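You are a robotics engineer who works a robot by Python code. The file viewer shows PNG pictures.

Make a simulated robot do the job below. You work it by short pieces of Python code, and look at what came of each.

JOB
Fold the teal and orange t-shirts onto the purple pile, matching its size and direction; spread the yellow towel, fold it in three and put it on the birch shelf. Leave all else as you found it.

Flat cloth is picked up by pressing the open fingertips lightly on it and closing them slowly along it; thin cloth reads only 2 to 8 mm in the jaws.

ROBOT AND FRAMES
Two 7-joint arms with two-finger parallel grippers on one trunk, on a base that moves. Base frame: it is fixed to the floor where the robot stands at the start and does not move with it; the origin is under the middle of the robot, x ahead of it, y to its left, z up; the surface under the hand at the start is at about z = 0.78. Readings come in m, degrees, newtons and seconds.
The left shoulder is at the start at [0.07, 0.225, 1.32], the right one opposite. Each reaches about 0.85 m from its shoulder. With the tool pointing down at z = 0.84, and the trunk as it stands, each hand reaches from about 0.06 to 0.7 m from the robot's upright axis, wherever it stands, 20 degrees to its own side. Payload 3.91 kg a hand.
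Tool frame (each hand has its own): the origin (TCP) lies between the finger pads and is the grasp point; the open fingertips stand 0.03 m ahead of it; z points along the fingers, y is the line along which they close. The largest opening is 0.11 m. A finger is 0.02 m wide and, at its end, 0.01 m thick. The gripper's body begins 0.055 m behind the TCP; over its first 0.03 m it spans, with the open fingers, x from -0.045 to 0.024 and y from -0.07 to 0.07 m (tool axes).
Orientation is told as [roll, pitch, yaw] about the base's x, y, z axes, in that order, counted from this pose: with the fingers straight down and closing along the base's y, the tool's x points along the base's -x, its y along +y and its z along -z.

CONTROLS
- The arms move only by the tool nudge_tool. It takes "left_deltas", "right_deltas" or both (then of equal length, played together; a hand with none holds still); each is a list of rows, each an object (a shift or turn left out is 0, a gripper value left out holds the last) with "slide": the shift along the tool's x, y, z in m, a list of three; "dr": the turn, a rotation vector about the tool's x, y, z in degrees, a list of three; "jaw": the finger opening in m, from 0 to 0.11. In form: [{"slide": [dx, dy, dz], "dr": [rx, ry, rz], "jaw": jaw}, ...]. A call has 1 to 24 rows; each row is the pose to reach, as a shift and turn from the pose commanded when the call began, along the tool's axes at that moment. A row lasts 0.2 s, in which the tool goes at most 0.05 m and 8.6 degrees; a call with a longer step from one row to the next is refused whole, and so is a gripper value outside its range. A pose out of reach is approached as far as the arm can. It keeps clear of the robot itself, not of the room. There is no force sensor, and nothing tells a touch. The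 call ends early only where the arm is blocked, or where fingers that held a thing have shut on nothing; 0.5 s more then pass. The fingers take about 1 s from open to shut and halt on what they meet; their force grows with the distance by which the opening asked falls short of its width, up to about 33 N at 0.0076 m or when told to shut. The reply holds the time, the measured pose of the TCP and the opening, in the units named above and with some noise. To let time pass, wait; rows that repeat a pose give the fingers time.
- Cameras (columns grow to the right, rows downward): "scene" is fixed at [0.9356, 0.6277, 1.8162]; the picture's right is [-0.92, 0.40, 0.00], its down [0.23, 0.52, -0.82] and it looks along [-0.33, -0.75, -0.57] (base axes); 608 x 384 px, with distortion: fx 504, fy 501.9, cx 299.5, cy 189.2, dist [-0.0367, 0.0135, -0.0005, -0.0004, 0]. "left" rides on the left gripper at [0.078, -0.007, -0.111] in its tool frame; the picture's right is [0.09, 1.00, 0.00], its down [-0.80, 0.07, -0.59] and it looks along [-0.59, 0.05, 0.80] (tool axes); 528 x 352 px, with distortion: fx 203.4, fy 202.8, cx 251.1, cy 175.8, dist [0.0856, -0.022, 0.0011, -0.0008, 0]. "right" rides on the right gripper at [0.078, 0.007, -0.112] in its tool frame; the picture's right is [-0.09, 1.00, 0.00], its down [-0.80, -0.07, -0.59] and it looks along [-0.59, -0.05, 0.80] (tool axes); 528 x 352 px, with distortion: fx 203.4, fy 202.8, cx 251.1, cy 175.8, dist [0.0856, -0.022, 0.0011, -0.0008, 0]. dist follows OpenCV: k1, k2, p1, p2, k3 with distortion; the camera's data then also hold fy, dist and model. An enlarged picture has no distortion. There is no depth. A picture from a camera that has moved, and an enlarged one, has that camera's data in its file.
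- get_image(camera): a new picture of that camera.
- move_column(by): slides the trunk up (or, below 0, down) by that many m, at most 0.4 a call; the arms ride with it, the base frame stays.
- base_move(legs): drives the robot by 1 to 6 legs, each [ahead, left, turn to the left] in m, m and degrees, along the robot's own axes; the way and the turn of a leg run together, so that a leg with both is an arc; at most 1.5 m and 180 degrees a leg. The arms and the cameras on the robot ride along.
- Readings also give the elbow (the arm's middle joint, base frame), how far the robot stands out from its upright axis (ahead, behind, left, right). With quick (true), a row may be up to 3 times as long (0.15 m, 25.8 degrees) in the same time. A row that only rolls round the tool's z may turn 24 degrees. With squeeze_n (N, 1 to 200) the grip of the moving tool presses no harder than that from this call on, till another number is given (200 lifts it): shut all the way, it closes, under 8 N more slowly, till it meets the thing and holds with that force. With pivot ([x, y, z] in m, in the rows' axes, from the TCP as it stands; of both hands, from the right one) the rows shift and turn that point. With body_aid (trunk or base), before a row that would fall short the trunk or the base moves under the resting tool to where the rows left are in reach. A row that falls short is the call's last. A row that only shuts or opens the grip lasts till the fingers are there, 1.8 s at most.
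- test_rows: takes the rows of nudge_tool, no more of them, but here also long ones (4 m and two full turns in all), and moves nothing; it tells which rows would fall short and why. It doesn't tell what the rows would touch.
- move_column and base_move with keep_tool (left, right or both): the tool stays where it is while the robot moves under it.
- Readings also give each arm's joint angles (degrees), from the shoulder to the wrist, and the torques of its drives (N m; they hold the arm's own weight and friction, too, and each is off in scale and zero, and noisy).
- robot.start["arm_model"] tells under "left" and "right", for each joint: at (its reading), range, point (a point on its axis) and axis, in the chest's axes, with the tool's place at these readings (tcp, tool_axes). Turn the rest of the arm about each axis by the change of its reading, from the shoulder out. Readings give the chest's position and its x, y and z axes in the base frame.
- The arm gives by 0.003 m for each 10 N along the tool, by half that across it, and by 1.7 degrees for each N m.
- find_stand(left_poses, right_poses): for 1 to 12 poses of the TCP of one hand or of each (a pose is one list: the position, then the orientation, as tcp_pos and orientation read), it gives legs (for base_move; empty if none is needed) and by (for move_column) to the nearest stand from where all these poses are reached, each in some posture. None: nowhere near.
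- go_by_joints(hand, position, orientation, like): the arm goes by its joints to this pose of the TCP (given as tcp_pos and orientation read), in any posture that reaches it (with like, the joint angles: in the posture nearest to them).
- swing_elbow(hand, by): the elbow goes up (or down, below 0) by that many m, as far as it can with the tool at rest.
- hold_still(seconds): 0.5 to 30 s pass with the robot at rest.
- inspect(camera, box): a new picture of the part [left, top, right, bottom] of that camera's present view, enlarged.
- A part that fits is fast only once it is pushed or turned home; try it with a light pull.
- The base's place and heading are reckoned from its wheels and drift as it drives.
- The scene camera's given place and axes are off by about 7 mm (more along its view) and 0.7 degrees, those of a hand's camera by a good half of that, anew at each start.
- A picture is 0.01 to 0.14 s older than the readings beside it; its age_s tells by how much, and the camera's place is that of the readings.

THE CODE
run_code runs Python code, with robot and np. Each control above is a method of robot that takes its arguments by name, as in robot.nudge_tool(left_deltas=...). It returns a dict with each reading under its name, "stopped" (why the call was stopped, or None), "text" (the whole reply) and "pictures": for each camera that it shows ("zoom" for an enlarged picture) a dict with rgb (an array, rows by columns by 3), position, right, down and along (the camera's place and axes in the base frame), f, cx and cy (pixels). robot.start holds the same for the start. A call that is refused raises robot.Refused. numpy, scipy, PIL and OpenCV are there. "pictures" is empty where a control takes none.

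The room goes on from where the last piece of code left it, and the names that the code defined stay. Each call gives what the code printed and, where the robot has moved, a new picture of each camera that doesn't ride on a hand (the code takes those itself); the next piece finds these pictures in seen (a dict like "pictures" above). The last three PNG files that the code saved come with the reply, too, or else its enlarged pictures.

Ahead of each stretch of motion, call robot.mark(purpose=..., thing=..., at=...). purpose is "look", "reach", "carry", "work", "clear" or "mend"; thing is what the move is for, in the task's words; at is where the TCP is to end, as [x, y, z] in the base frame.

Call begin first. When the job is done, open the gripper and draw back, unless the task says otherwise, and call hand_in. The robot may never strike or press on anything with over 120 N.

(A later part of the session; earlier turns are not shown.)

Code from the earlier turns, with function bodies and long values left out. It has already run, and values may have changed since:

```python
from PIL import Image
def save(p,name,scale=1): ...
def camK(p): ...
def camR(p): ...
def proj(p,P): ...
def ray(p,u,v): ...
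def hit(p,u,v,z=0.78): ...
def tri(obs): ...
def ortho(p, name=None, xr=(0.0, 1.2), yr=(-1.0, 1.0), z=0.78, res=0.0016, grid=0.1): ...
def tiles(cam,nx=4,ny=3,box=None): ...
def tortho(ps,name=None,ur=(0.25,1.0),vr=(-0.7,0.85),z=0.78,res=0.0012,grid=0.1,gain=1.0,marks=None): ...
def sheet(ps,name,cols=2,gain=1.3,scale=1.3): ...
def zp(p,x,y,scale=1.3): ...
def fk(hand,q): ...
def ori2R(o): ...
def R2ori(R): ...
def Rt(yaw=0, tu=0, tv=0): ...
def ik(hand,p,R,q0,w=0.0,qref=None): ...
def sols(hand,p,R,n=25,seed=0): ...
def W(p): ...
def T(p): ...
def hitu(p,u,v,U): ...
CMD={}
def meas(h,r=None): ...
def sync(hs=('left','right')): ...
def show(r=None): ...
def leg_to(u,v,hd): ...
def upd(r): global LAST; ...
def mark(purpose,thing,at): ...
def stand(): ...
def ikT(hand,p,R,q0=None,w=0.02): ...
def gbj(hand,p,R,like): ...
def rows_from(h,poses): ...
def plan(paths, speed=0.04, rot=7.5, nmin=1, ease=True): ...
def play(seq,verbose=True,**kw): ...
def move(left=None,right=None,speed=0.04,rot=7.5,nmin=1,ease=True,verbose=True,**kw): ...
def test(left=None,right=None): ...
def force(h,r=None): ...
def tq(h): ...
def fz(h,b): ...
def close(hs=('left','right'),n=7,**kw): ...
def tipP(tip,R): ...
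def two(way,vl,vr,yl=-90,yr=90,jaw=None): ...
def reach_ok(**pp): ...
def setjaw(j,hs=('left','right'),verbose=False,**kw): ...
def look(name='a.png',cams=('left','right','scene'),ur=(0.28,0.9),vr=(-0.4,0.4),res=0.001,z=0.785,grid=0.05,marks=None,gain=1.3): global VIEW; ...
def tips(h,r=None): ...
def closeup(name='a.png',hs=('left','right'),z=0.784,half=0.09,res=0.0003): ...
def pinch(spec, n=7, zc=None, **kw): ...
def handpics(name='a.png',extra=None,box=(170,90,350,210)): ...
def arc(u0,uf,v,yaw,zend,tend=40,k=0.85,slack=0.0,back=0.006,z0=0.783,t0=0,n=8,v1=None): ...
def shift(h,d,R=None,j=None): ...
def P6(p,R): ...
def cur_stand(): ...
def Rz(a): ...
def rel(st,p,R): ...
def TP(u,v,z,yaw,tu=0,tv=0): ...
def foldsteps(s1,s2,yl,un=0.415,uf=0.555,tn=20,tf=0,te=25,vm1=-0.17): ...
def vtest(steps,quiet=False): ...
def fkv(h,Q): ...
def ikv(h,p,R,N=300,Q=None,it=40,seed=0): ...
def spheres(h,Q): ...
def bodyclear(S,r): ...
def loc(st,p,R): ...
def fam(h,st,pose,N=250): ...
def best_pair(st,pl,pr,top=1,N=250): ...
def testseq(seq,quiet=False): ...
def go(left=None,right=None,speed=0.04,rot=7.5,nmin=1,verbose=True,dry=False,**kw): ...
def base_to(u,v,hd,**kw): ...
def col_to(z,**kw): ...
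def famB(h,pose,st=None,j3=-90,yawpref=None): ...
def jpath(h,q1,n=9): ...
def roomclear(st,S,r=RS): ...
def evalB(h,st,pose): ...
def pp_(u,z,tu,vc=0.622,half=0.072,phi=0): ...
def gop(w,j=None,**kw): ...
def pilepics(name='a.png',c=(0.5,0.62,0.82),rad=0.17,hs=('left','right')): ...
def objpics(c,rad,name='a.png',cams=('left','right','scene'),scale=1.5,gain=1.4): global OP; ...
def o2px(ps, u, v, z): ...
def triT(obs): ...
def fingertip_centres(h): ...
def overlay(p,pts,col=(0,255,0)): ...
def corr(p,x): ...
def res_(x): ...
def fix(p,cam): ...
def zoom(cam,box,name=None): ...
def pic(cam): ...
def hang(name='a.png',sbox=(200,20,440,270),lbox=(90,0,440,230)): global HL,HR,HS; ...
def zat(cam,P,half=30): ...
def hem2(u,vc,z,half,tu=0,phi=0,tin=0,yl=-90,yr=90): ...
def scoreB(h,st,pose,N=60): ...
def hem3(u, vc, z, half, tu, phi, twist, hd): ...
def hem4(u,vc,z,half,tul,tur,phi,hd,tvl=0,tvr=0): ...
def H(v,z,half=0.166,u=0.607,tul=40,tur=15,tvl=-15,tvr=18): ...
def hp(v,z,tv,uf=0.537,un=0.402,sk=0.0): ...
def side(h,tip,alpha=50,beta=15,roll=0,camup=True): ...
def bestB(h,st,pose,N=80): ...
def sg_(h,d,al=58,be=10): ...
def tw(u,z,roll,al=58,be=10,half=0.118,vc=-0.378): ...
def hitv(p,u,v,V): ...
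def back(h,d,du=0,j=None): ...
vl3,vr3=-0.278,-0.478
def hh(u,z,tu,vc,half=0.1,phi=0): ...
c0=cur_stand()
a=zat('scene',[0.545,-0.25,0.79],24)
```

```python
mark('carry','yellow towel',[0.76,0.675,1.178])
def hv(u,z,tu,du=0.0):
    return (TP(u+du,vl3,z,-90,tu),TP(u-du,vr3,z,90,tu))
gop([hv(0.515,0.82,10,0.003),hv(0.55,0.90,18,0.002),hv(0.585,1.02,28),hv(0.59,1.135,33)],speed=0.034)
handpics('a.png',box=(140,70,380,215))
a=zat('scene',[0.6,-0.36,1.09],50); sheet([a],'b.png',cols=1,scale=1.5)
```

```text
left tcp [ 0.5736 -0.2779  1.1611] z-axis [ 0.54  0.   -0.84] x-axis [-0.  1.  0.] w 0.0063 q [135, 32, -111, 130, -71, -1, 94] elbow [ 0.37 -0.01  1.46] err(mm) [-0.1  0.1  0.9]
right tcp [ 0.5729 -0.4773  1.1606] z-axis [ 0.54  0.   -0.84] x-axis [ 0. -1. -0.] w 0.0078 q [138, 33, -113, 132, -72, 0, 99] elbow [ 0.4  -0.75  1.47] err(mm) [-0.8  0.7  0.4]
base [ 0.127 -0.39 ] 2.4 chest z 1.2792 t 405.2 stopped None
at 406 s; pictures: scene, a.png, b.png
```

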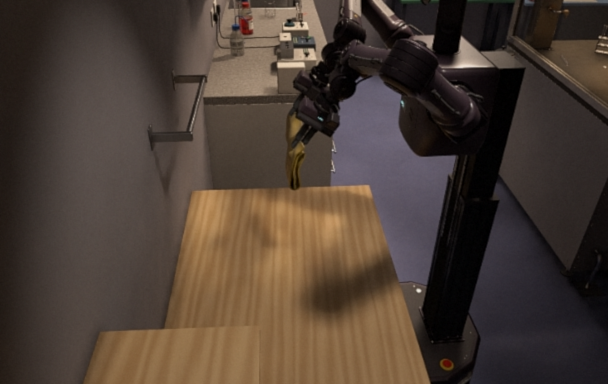

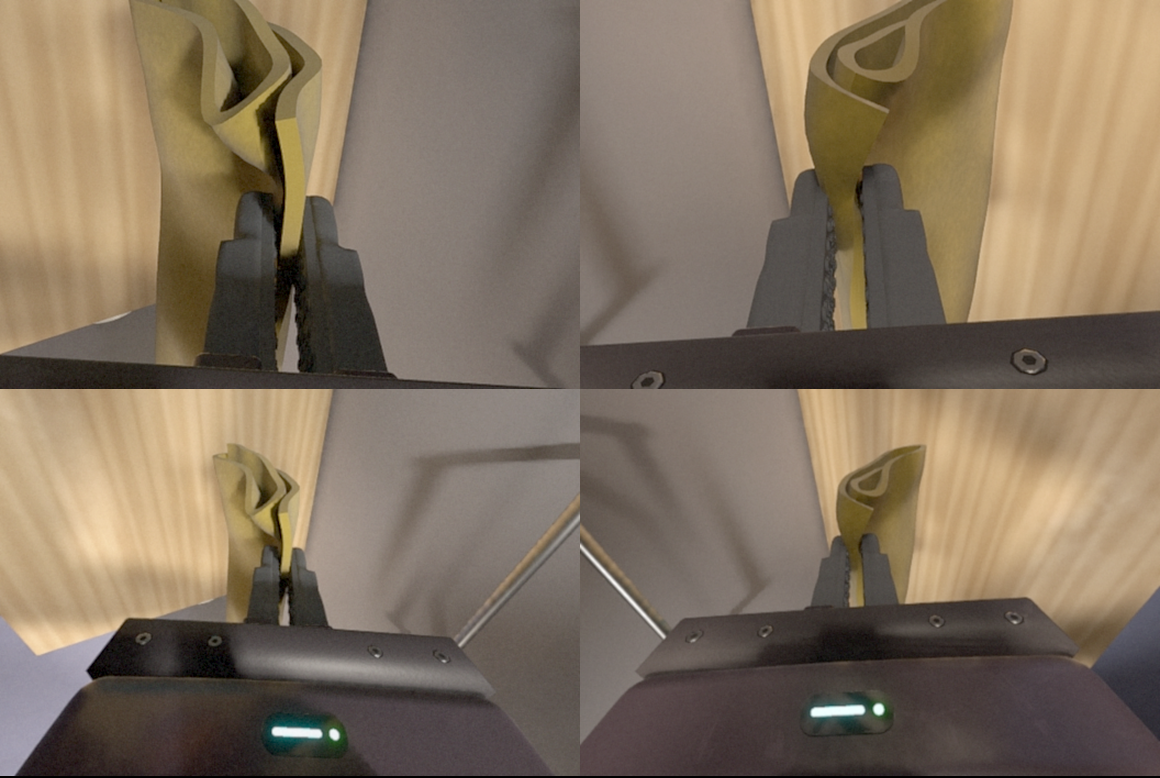

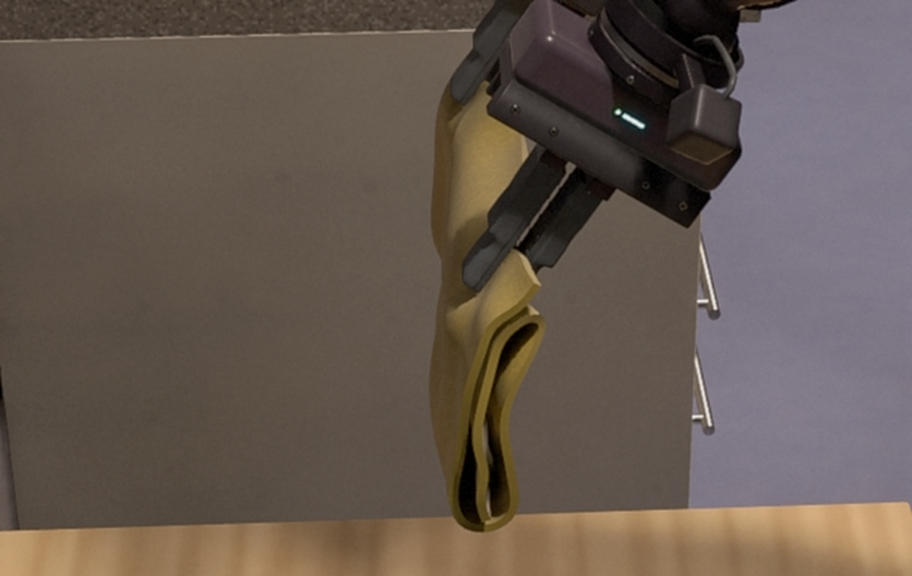

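```python
c0=cur_stand(); st=(0.10,0.44,6); zc=1.435; vc=0.565
S1=np.array([st[0],st[1],st[2],zc])
steps=[(S1,)+hh(0.70,1.29,36,vc),(S1,)+hh(0.865,1.28,38,vc),(S1,)+hh(0.865,1.245,38,vc),(S1,)+hh(0.77,1.155,42,vc),(S1,)+hh(0.72,1.20,42,vc),(S1,)+hh(0.58,1.25,35,vc)]
if vtest(steps):
    col_to(zc)
    base_to(*st)
    show()
    ims=[Image.fromarray(robot.get_image(camera=c)['pictures'][c]['rgb']) for c in ('left','right')]
    S=Image.new('RGB',(1056,352)); S.paste(ims[0],(0,0)); S.paste(ims[1],(528,0)); S=S.resize((1584,528)); S.save('b.png')
    look('a.png',cams=('left','right','scene'),ur=(0.5,1.05),vr=(0.25,0.95),res=0.0013,z=1.136)
```

```text
every row is in reach
left tcp [0.5321 0.5873 1.3172] z-axis [ 0.54  0.04 -0.84] x-axis [-0.07  1.    0.01] w 0.0063 q [136, 32, -111, 130, -71, -1, 94] elbow [0.31 0.84 1.62] err(mm) [0. 0. 0.]
right tcp [0.5461 0.3881 1.3168] z-axis [ 0.54  0.04 -0.84] x-axis [ 0.07 -1.   -0.  ] w 0.0078 q [138, 33, -113, 132, -72, 0, 99] elbow [0.39 0.11 1.63] err(mm) [0. 0. 0.]
base [0.095 0.451] 6.6 chest z 1.4352 t 413.8 stopped None
at 414 s; pictures: scene, b.png, a.png
```

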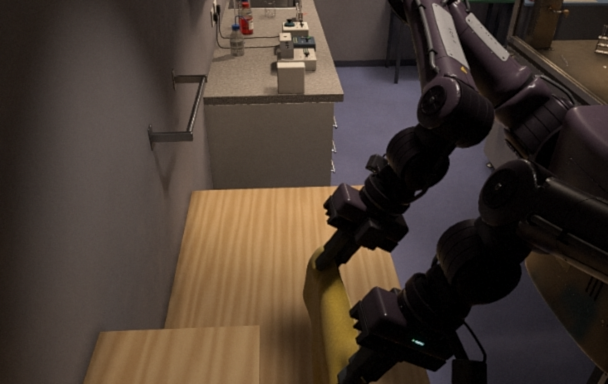

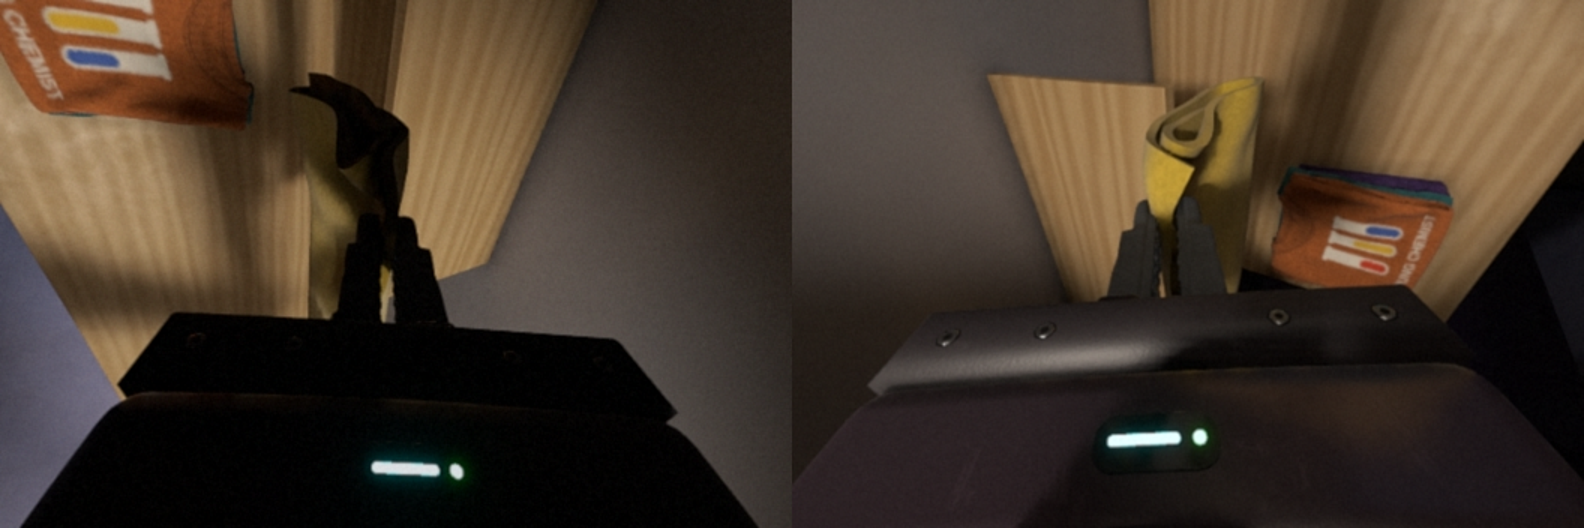

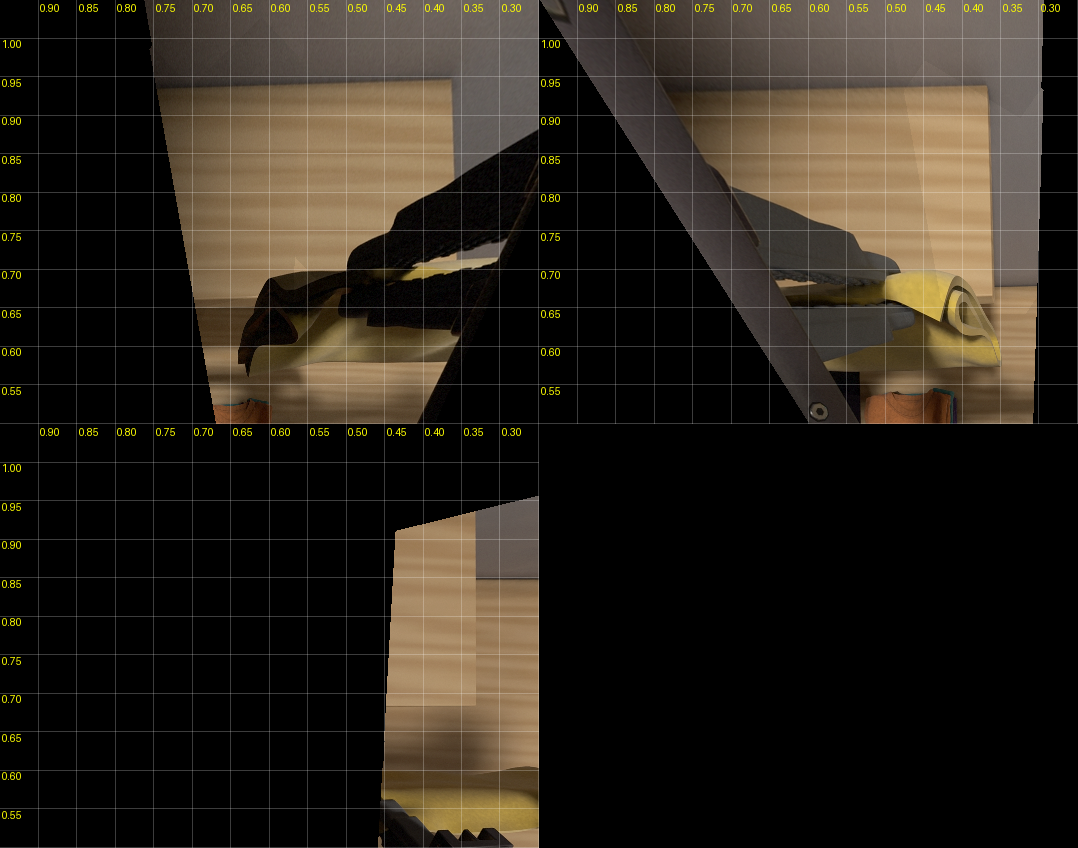

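```python
zl=zoom('left',[296,156,356,196]); zr=zoom('right',[101,30,161,70]); zr2=zoom('right',[220,38,280,78]); zr3=zoom('right',[220,30,340,110]); zl3=zoom('left',[170,30,290,110]); zl4=zoom('left',[215,0,305,60])
print(zl['rgb'].shape)
sheet([zl,zr,zr2,zr3,zl3,zl4],'a.png',cols=2,scale=1.0,gain=1.8)
```

```text
(354, 528, 3)
at 414 s; pictures: a.png
```

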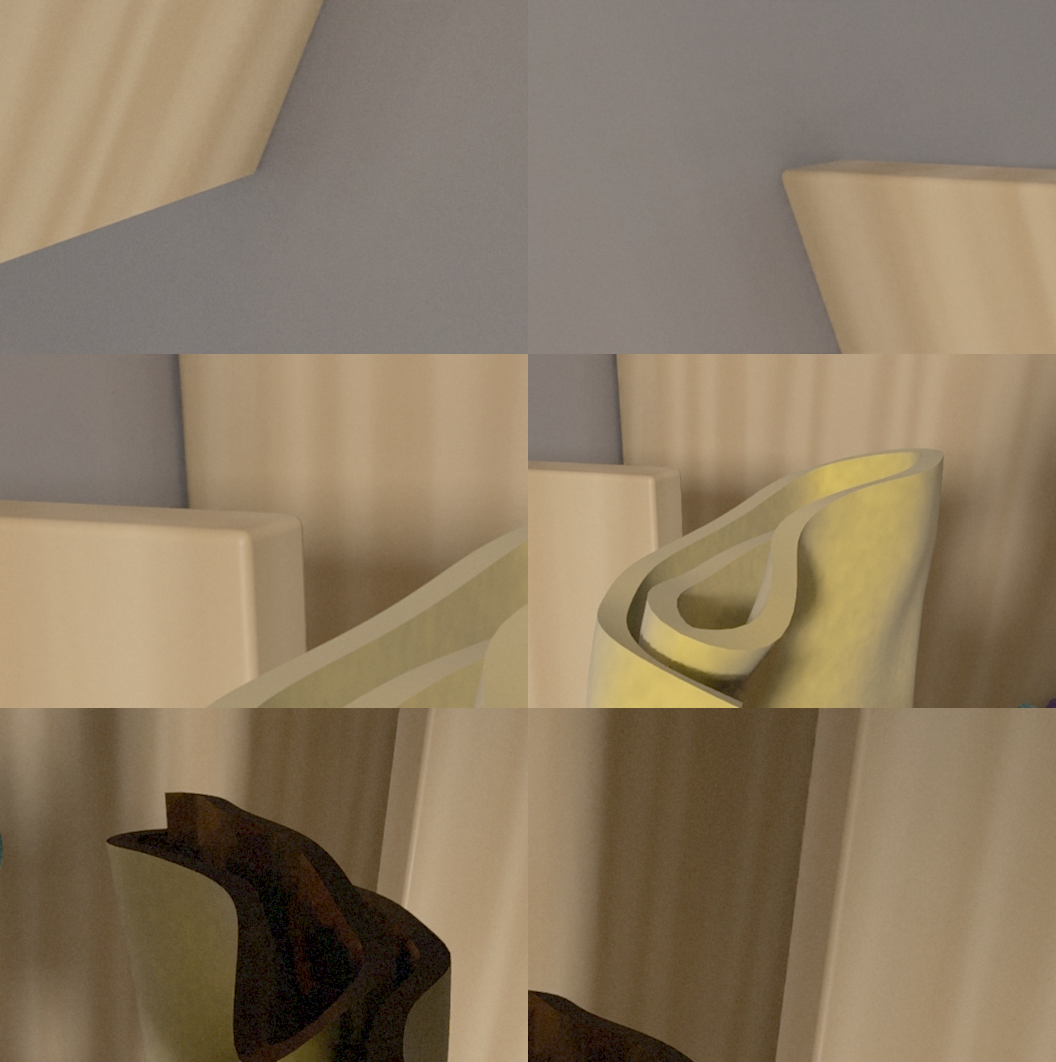

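```python
print(triT([(zl,256,173),(zr,783-528,177)]))
for z in (1.13,1.136,1.145):
    print(z,'back', T(hit(zl,256,173,z)).round(3), T(hit(zr,255,177,z)).round(3),'front R',T(hit(zr2,246,535-354,z)).round(3),'front L',T(hit(zl4,860-528,10,z)).round(3),T(hit(zl4,820-528,345,z)).round(3))
# towel lower corners
print('left lower', T(hitv(zl3,108,842-708,0.637)) if 0 else '')
```

```text
(array([0.9371, 0.3691, 1.1396]), array([0.0023, 0.0023]))
1.13 back [0.959 0.356 1.13 ] [0.949 0.371 1.13 ] front R [0.67  0.363 1.13 ] front L [0.665 0.699 1.13 ] [0.669 0.635 1.13 ]
1.136 back [0.948 0.363 1.136] [0.939 0.369 1.136] front R [0.666 0.362 1.136] front L [0.661 0.699 1.136] [0.665 0.636 1.136]
1.145 back [0.932 0.373 1.145] [0.924 0.367 1.145] front R [0.66  0.36  1.145] front L [0.654 0.697 1.145] [0.658 0.636 1.145]
left lower 
at 414 s; pictures: none, as the robot has not moved
```

```python
print('tip',hitv(a,478/1.5,287/1.5,-0.268).round(3),'bottom',hitv(a,485/1.5,528/1.5,-0.228).round(3),hitv(a,485/1.5,528/1.5,-0.238).round(3))
print('left cam',hitv(zl3,108,134,0.632).round(3),hitv(zl3,108,134,0.625).round(3))
vc=0.58; PH=0.9
way=[(0.66,1.30,34),(0.80,1.285,36),(0.866,1.265,38),(0.866,1.243,38),(0.845,1.228,39),(0.815,1.203,40),(0.785,1.175,42),(0.768,1.158,43)]
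print(gop([hh(u,z,t,vc if i else 0.53,phi=PH if i else 2.5) for i,(u,z,t) in enumerate(way)],dry=True,speed=0.025))
```

```text
tip [ 0.595 -0.268  1.145] bottom [ 0.594 -0.228  1.035] [ 0.593 -0.238  1.028]
left cam [0.548 0.632 1.171] [0.568 0.625 1.117]
True
at 414 s; pictures: scene
```

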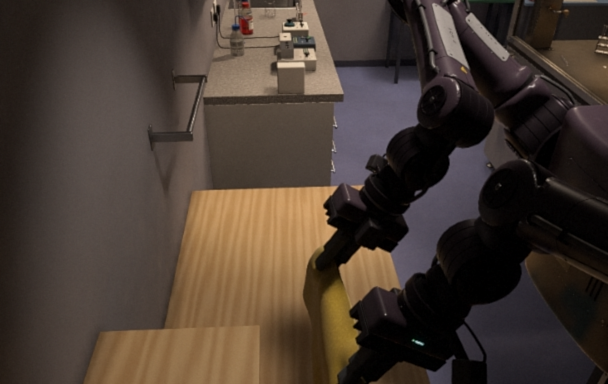

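```python
mark('carry','yellow towel',[0.742,vc+0.1,1.18])
w1=[hh(0.66,1.298,34,0.525,phi=2.8),hh(0.80,1.285,36,0.572,phi=PH),hh(0.868,1.262,38,vc,phi=PH)]
w2=[hh(u,z,t,vc,phi=PH) for u,z,t in [(0.866,1.244,38),(0.841,1.234,39),(0.811,1.212,40),(0.781,1.182,42),(0.761,1.159,43)]]
gop(w1,speed=0.03)
gop(w2,speed=0.016)
handpics('b.png',box=(140,40,380,215))
look('a.png',cams=('left','right'),ur=(0.6,1.0),vr=(0.33,0.85),res=0.0008,z=1.148,grid=0.05)
```

```text
left tcp [0.8481 0.6813 1.2861] z-axis [ 0.62  0.01 -0.79] x-axis [-0.01  1.   -0.  ] w 0.0063 q [111, 16, -124, 57, -46, 8, 44] elbow [0.41 0.78 1.53] err(mm) [0.2 1.6 0.5]
right tcp [0.8526 0.4816 1.2845] z-axis [ 0.62  0.01 -0.79] x-axis [ 0.02 -1.   -0.  ] w 0.0078 q [112, -1, -126, 50, -54, 6, 64] elbow [0.47 0.29 1.54] err(mm) [ 1.5  1.8 -1.1]
base [0.095 0.452] 6.6 chest z 1.4355 t 417.9 stopped None
left tcp [0.739  0.6817 1.1803] z-axis [ 0.68  0.   -0.73] x-axis [-0.01  1.   -0.01] w 0.0063 q [108, 34, -126, 93, -37, -20, 50] elbow [0.37 0.86 1.5 ] err(mm) [ 0.1  2.1 -0.6]
right tcp [0.7433 0.481  1.1791] z-axis [ 0.68  0.01 -0.73] x-axis [ 0.02 -1.   -0.  ] w 0.0078 q [108, 9, -124, 85, -54, -23, 82] elbow [0.48 0.24 1.52] err(mm) [ 1.2  1.3 -1.8]
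base [0.095 0.452] 6.6 chest z 1.4349 t 420.7 stopped None
at 421 s; pictures: scene, b.png, a.png
```

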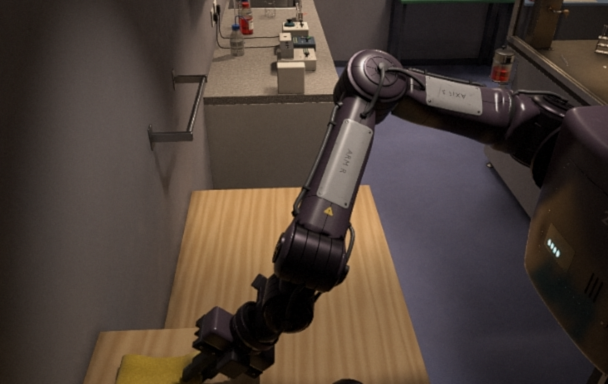

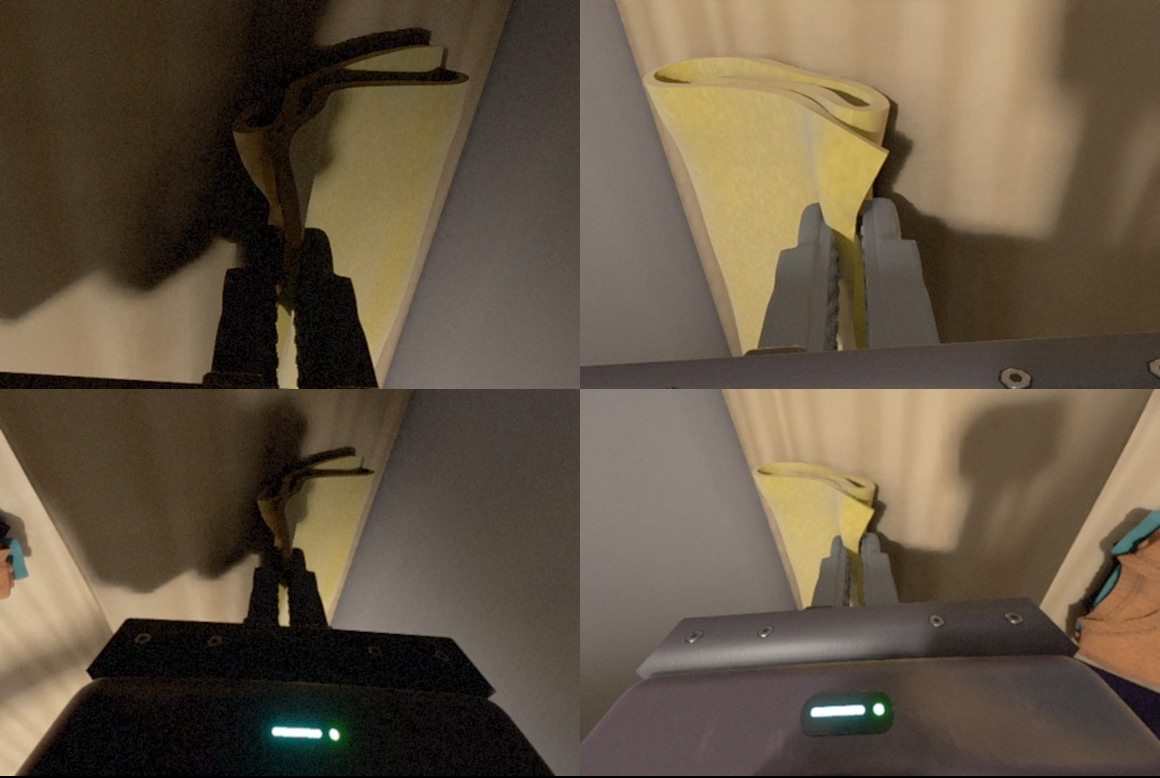

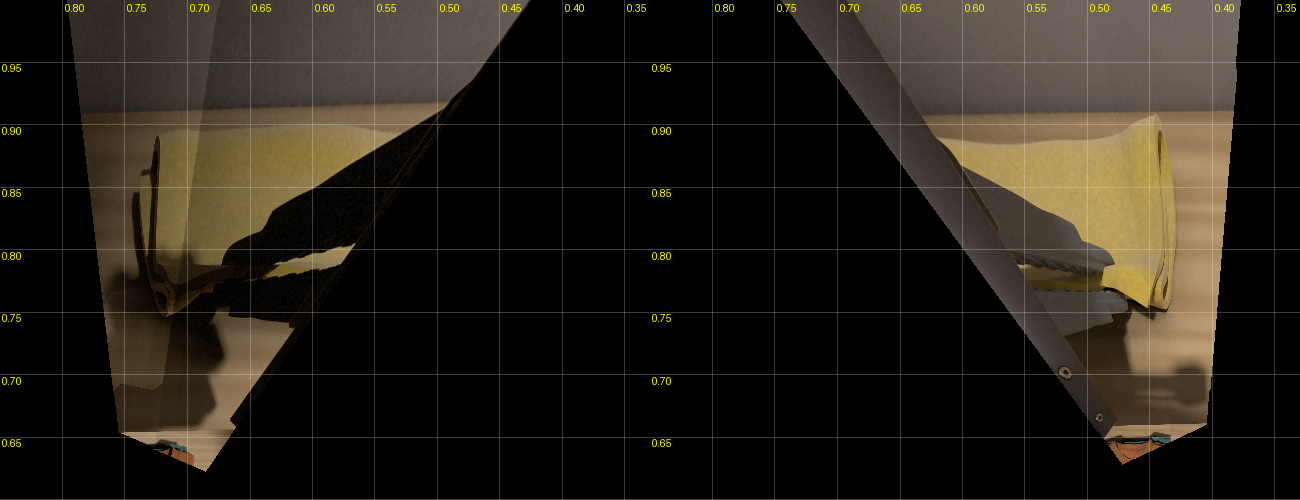

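```python
mark('clear','yellow towel',[0.63,vc+0.1,1.31])
play({h:[(CMD[h][0]+np.array([0,0,0.002]),CMD[h][1],0.024)] for h in ('left','right')},verbose=False)
L=[back('left',0.028,-0.02),hh(0.675,1.225,41,vc,phi=PH)[0]+(0.035,),hh(0.645,1.285,36,vc,phi=PH)[0]+(0.06,)]
Rr=[back('right',0.028,-0.02),hh(0.675,1.225,41,vc,phi=PH)[1]+(0.035,),hh(0.645,1.285,36,vc,phi=PH)[1]+(0.06,)]
go(left=L,right=Rr,speed=0.022)
handpics('b.png',box=(150,30,390,200))
look('a.png',cams=('left','right'),ur=(0.6,1.0),vr=(0.33,0.85),res=0.0008,z=1.148,grid=0.05)
```

```text
left tcp [0.6251 0.6809 1.3101] z-axis [ 0.59  0.01 -0.81] x-axis [-0.02  1.   -0.01] w 0.0603 q [129, 46, -118, 116, -63, -8, 63] elbow [0.29 0.9  1.57] err(mm) [-0.7  1.2  0.8]
right tcp [0.6281 0.4815 1.3094] z-axis [ 0.59  0.01 -0.81] x-axis [ 0.02 -1.    0.  ] w 0.0599 q [128, 14, -112, 106, -72, -4, 96] elbow [0.43 0.21 1.61] err(mm) [-0.9  1.7  0.1]
base [0.095 0.452] 6.6 chest z 1.435 t 425.4 stopped None
at 425 s; pictures: scene, b.png, a.png
```

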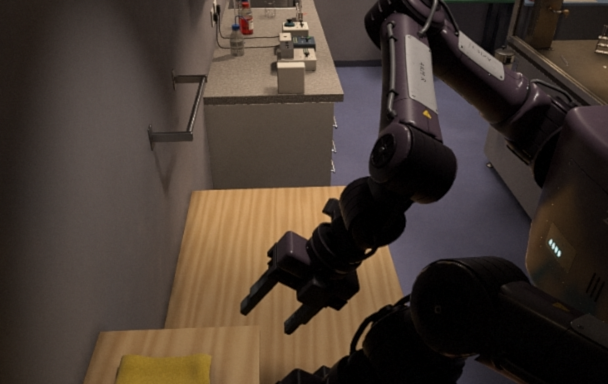

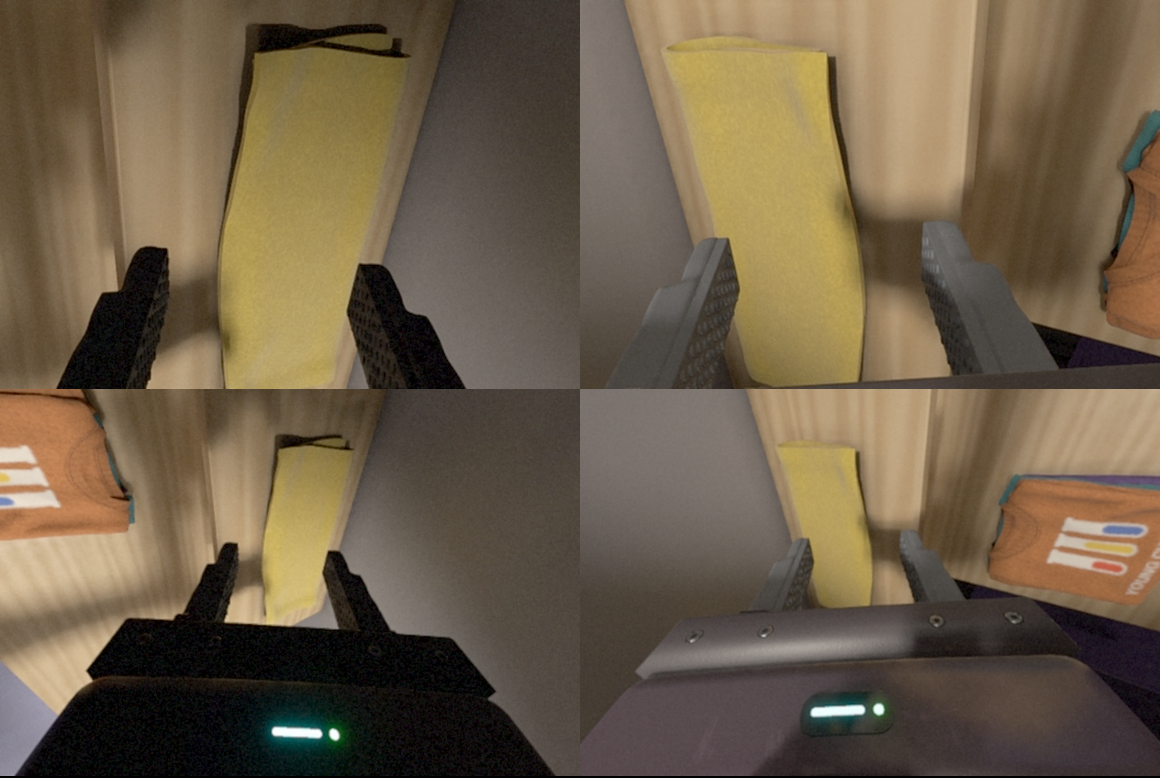

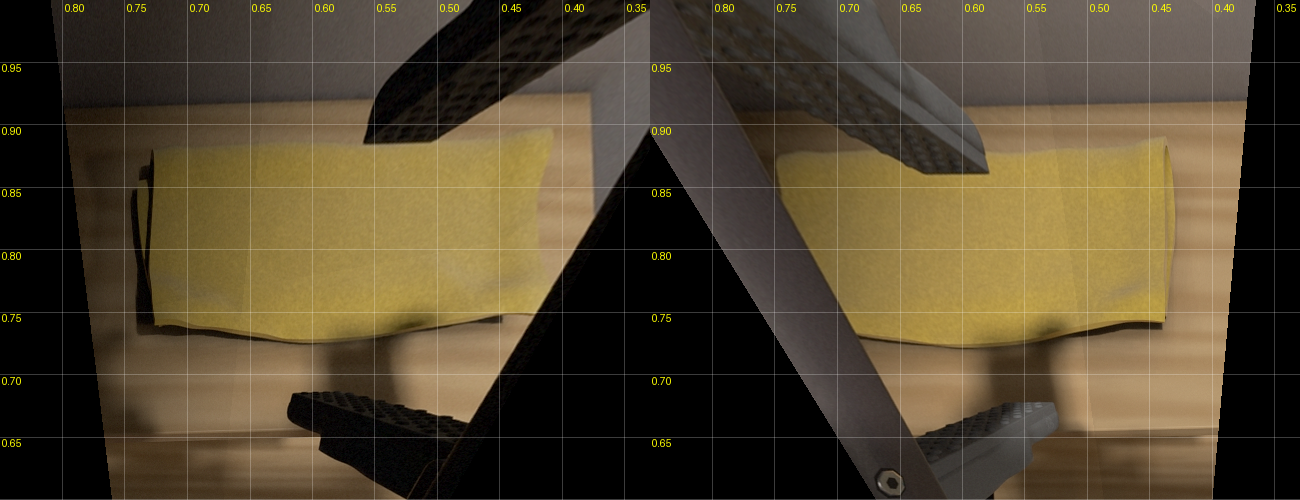

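```python
pilepics('a.png',c=(0.48,0.65,0.84))
z1=zat('left',[0.80,0.735,1.148],32); z2=zat('right',[0.81,0.44,1.148],32); z3=zoom('scene',[90,320,240,384])
sheet([z1,z2,z3],'b.png',cols=2,scale=1.1,gain=1.7)
```

```text
at 425 s; pictures: a.png, b.png
```

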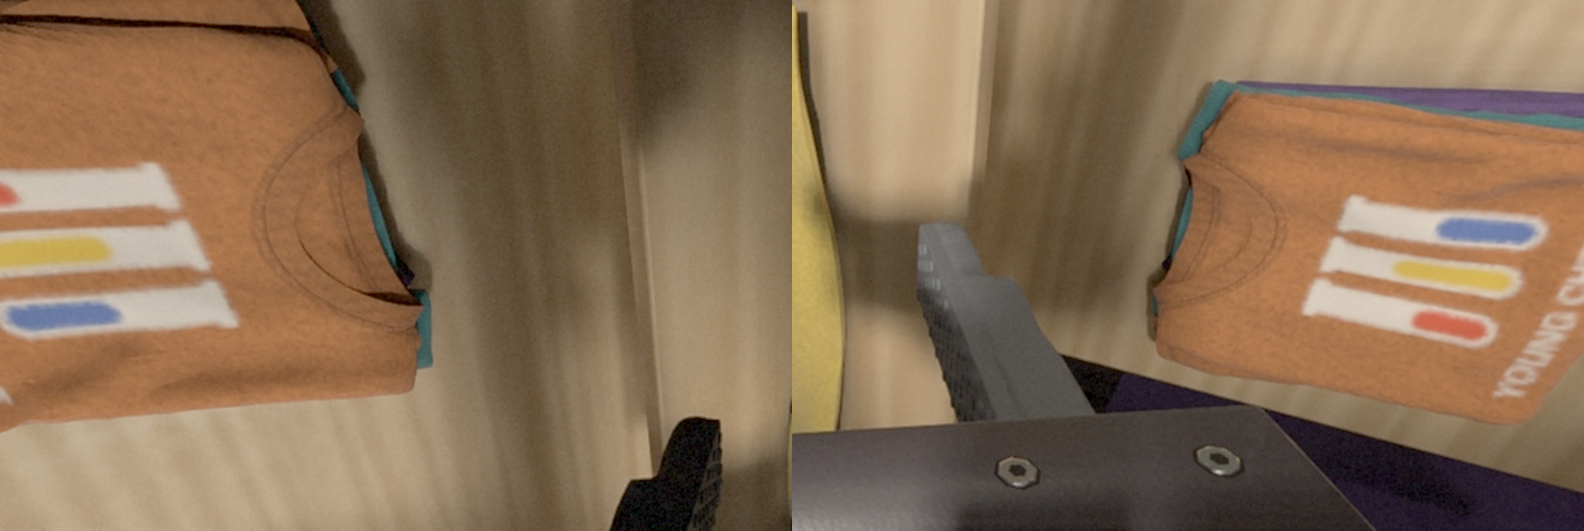

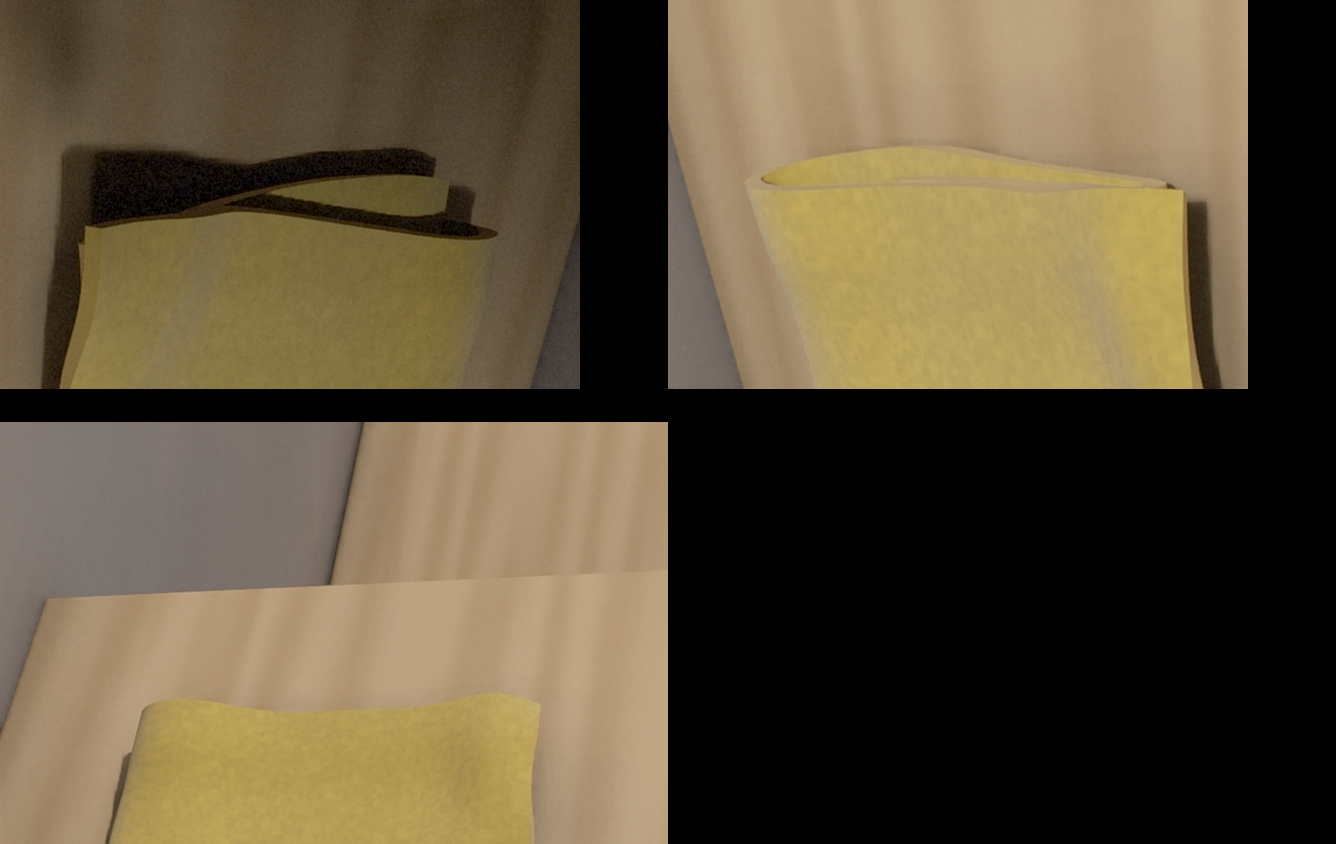

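Request:
hand_in()

```text
Handed in.
```

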